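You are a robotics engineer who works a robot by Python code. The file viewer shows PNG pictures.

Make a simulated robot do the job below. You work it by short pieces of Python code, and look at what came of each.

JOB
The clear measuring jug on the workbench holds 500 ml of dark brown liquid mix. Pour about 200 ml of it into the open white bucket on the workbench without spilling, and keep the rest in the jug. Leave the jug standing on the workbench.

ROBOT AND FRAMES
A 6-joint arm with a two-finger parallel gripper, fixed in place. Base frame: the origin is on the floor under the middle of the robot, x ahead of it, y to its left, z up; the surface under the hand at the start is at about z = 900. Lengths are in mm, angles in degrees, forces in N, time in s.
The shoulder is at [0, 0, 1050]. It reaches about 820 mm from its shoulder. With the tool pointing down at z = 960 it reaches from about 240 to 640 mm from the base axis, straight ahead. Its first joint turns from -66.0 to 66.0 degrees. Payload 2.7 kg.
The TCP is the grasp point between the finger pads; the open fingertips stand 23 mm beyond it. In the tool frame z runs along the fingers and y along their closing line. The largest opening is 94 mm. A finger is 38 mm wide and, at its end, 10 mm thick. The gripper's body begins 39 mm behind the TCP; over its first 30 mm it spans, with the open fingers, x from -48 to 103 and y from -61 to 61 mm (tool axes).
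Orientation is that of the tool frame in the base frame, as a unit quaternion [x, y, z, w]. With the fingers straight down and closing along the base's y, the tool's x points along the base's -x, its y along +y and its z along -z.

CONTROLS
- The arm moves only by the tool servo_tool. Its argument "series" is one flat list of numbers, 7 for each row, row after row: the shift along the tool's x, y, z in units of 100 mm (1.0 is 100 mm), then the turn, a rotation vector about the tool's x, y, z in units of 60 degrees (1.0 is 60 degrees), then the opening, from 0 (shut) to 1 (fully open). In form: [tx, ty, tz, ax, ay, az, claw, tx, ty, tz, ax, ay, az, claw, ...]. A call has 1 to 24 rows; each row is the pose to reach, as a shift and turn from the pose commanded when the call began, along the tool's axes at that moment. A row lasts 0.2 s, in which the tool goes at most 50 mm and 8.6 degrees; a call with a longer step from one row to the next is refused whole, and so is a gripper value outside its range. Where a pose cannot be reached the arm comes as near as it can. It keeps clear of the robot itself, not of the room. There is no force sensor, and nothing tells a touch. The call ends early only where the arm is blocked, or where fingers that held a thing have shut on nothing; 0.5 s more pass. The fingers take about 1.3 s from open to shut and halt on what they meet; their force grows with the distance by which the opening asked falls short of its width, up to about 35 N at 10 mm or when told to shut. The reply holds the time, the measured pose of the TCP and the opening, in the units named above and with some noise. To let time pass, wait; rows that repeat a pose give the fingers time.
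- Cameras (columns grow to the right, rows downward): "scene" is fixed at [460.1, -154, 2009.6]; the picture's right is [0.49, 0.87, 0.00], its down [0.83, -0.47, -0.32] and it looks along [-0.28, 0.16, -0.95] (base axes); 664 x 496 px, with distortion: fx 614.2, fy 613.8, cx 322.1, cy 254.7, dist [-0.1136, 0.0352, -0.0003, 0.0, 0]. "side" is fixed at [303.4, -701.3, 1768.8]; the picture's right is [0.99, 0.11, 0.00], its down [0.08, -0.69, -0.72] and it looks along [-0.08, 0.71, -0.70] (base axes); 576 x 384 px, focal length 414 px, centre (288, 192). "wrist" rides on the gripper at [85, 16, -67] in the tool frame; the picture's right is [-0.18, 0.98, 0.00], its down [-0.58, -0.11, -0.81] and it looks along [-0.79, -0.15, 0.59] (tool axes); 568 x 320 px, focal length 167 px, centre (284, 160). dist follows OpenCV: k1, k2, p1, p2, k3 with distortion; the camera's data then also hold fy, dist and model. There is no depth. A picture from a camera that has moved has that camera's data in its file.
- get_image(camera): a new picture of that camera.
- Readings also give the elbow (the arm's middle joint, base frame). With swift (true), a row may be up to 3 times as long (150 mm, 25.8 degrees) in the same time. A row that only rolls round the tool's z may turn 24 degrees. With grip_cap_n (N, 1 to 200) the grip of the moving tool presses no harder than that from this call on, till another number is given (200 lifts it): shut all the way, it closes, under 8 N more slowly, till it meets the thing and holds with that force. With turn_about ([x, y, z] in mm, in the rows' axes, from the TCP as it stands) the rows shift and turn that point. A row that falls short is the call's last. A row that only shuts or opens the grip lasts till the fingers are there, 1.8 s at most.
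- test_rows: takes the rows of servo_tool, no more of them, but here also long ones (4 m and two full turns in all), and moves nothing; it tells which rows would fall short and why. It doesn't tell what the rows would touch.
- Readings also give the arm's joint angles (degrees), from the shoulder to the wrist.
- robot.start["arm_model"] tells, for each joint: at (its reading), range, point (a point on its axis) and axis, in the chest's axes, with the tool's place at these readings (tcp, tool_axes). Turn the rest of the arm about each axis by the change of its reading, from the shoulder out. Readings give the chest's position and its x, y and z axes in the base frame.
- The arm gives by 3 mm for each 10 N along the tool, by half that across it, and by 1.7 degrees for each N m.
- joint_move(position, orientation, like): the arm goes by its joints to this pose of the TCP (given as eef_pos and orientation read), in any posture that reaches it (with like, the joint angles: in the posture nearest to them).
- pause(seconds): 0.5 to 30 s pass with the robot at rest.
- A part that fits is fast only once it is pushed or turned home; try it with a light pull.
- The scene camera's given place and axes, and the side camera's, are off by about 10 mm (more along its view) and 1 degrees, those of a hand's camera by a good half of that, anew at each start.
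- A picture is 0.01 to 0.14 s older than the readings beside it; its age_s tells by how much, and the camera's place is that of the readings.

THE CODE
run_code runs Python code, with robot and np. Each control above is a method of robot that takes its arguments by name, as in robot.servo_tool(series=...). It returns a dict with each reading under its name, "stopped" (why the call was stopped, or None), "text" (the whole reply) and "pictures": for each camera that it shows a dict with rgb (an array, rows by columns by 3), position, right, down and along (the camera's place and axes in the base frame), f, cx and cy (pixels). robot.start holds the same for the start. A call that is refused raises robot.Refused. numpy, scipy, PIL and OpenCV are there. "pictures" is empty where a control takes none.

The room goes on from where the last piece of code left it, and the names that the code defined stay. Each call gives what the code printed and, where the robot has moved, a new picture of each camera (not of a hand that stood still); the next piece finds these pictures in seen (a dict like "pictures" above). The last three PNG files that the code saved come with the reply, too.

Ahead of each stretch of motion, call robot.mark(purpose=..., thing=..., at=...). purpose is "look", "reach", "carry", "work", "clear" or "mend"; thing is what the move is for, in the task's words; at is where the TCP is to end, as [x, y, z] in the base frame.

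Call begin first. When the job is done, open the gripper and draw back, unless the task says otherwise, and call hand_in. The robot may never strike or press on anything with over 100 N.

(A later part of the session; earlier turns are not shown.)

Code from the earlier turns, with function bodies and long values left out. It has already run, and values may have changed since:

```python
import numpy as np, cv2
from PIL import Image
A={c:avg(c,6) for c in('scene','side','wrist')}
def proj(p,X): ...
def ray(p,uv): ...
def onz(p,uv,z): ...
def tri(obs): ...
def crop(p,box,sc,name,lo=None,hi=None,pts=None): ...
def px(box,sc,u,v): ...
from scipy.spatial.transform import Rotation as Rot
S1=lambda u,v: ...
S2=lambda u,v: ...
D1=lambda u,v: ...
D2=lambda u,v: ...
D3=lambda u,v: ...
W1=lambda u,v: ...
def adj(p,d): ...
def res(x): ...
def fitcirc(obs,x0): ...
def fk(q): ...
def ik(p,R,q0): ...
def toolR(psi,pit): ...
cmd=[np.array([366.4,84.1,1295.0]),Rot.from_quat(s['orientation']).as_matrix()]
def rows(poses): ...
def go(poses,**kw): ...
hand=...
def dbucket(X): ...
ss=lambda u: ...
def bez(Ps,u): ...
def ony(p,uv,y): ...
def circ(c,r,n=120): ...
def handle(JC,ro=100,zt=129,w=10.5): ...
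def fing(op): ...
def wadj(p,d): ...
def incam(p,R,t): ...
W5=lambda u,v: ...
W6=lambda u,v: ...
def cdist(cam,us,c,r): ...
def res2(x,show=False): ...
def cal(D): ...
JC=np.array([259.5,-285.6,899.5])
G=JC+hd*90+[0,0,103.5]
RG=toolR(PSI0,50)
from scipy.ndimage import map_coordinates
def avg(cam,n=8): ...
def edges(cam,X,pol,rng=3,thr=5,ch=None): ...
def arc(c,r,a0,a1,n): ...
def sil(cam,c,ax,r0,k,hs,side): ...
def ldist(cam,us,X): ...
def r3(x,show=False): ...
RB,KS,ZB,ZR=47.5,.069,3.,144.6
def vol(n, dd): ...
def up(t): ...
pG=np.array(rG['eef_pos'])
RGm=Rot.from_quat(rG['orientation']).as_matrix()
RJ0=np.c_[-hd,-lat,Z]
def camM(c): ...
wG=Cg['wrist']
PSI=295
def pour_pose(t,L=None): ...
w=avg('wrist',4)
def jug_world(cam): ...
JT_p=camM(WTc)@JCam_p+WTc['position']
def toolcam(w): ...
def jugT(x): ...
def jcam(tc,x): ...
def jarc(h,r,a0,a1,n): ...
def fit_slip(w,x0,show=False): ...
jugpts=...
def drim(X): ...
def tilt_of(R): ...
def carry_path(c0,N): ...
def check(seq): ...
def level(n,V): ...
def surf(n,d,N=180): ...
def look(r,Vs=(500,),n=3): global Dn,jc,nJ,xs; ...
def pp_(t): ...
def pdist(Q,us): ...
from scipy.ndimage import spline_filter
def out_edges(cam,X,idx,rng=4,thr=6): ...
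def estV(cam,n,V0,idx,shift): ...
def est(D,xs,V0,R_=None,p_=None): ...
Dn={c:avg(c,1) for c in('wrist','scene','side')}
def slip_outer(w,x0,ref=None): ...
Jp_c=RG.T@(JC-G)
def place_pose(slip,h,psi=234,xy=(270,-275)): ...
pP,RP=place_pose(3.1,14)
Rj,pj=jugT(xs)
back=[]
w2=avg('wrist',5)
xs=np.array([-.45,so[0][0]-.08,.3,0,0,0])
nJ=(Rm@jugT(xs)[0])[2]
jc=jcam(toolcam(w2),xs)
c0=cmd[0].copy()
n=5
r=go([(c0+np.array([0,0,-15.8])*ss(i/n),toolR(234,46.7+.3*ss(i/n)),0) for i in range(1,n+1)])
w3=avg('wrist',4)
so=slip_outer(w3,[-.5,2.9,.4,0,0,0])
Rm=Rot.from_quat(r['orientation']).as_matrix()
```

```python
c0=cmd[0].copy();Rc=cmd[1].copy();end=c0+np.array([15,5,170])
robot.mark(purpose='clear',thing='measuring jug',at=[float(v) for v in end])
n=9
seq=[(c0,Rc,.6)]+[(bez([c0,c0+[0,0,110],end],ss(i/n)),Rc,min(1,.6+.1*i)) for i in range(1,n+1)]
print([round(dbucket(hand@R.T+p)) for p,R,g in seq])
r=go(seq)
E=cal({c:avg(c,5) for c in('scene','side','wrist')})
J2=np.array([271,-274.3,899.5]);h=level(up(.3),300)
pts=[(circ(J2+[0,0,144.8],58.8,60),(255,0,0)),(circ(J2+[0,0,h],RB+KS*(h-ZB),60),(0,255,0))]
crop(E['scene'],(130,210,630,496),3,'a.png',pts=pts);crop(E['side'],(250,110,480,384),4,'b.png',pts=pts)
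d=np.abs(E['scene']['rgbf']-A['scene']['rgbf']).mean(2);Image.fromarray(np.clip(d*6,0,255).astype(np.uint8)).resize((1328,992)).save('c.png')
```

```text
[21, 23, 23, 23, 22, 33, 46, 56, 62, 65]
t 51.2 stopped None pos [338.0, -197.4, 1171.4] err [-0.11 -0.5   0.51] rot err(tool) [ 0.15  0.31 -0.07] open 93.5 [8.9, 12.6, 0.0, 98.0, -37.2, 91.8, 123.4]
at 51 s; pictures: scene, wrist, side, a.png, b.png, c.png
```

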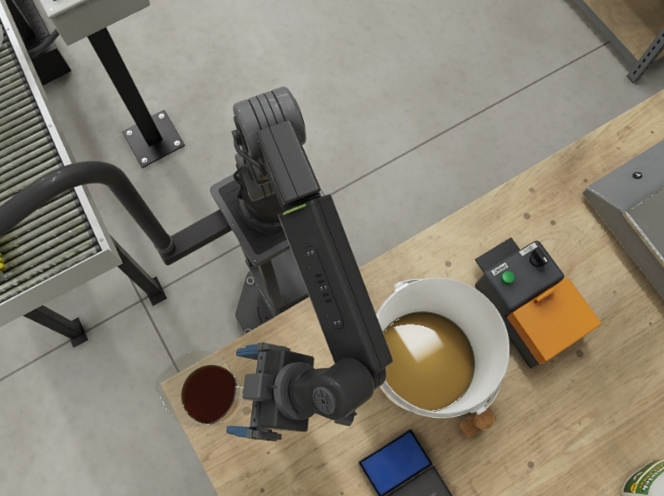

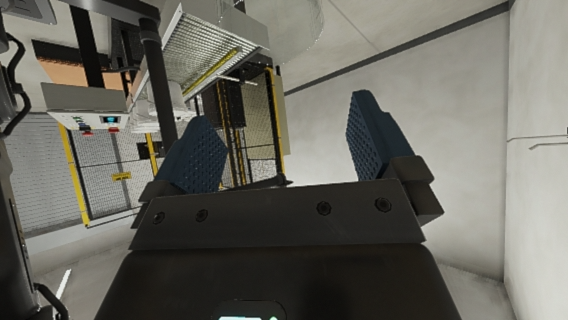

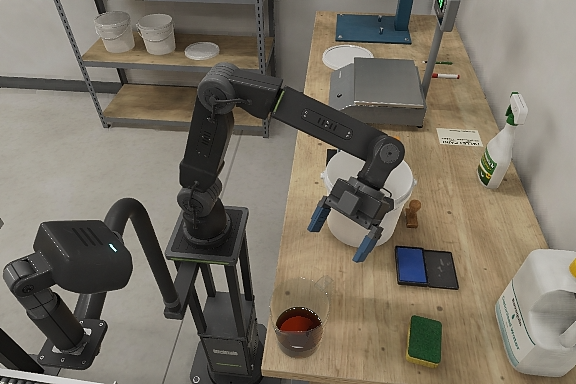

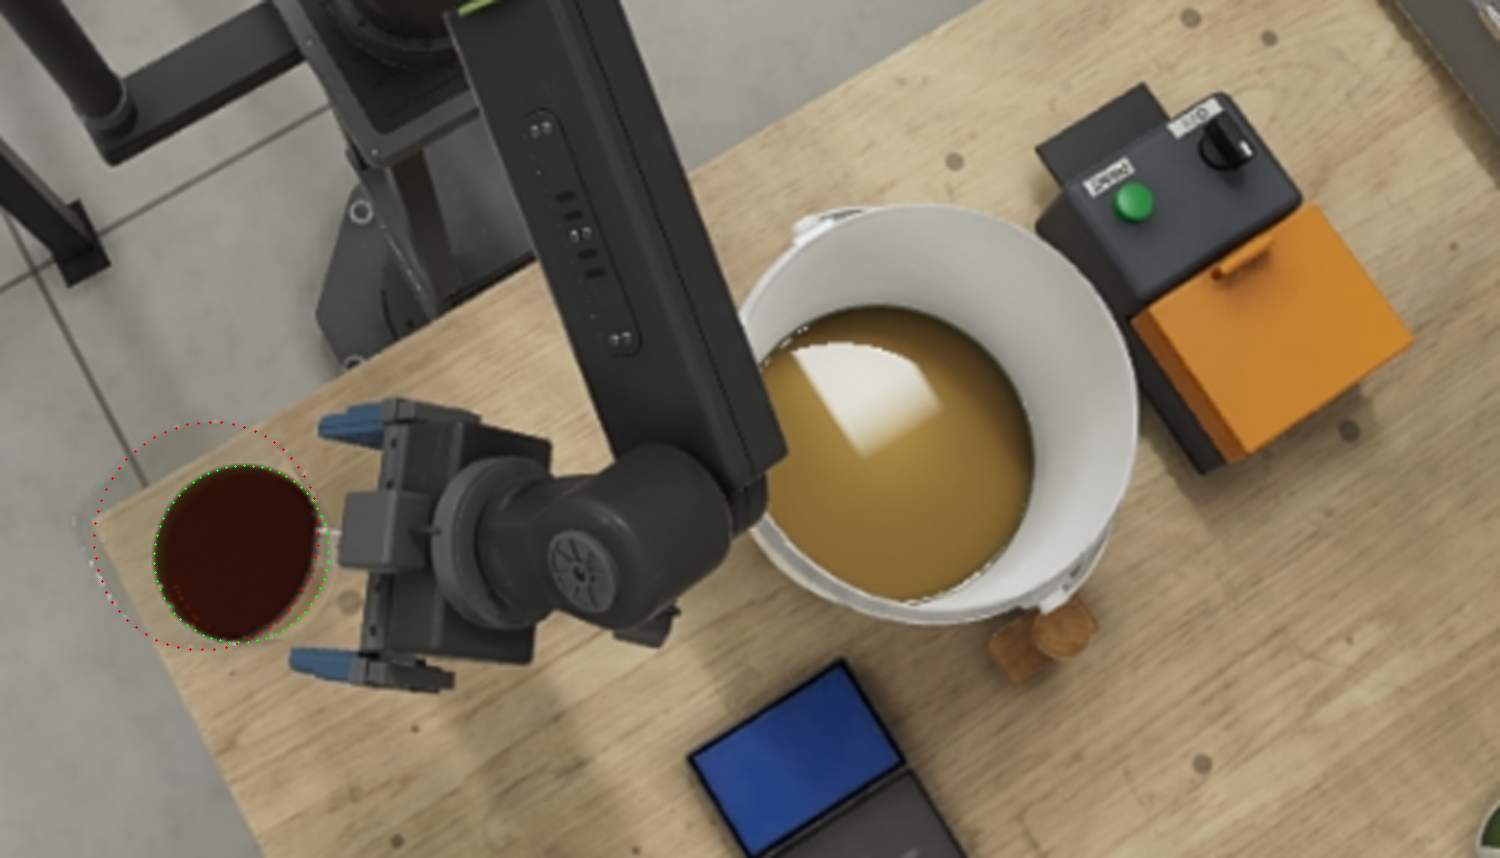

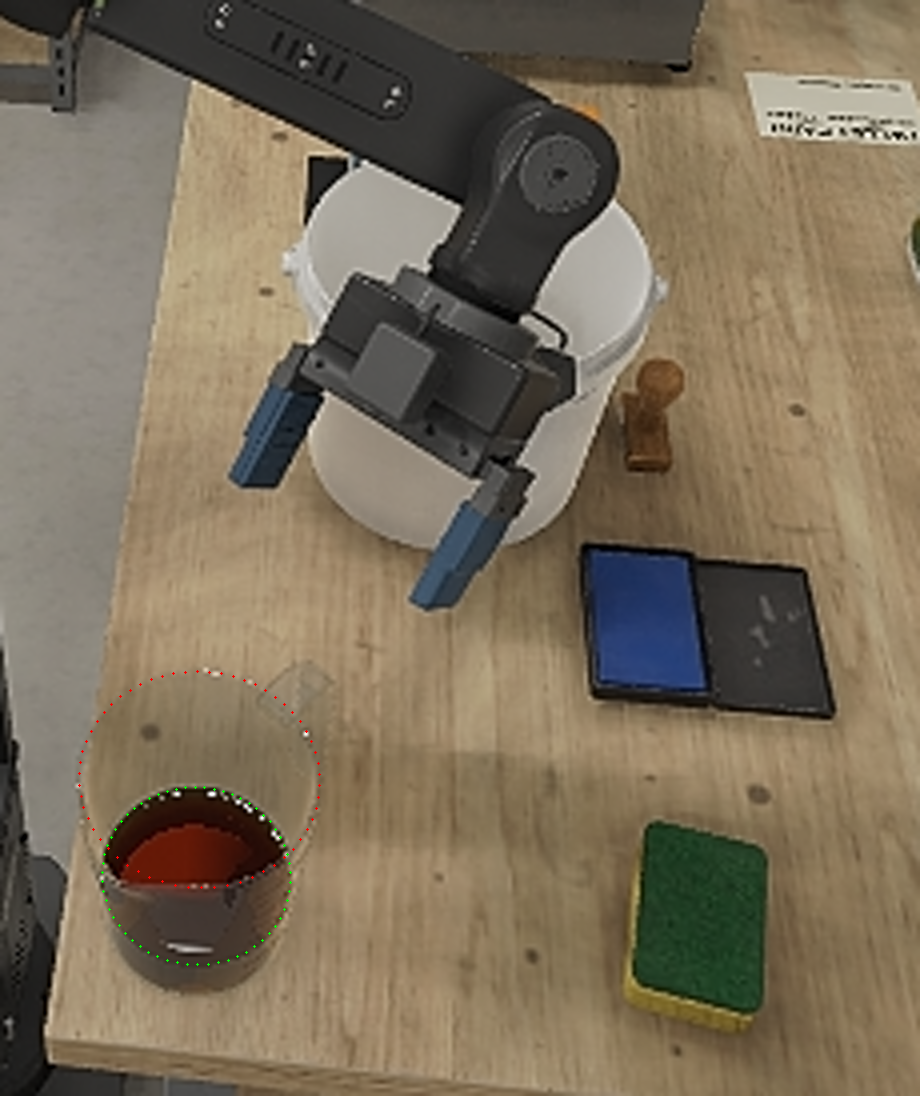

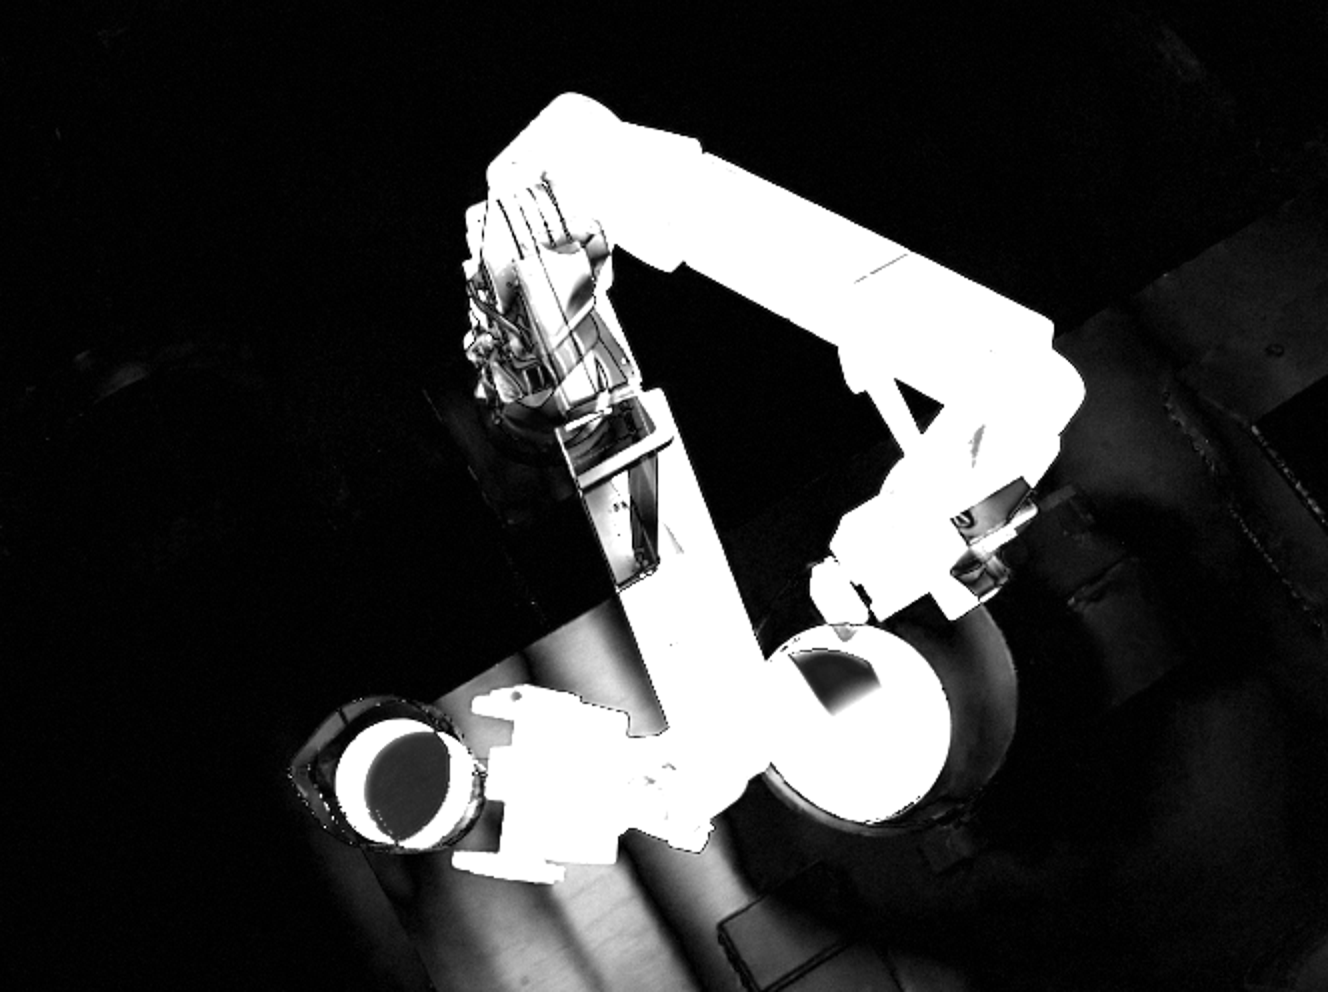

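Request:
hand_in()

```text
Handed in.
```

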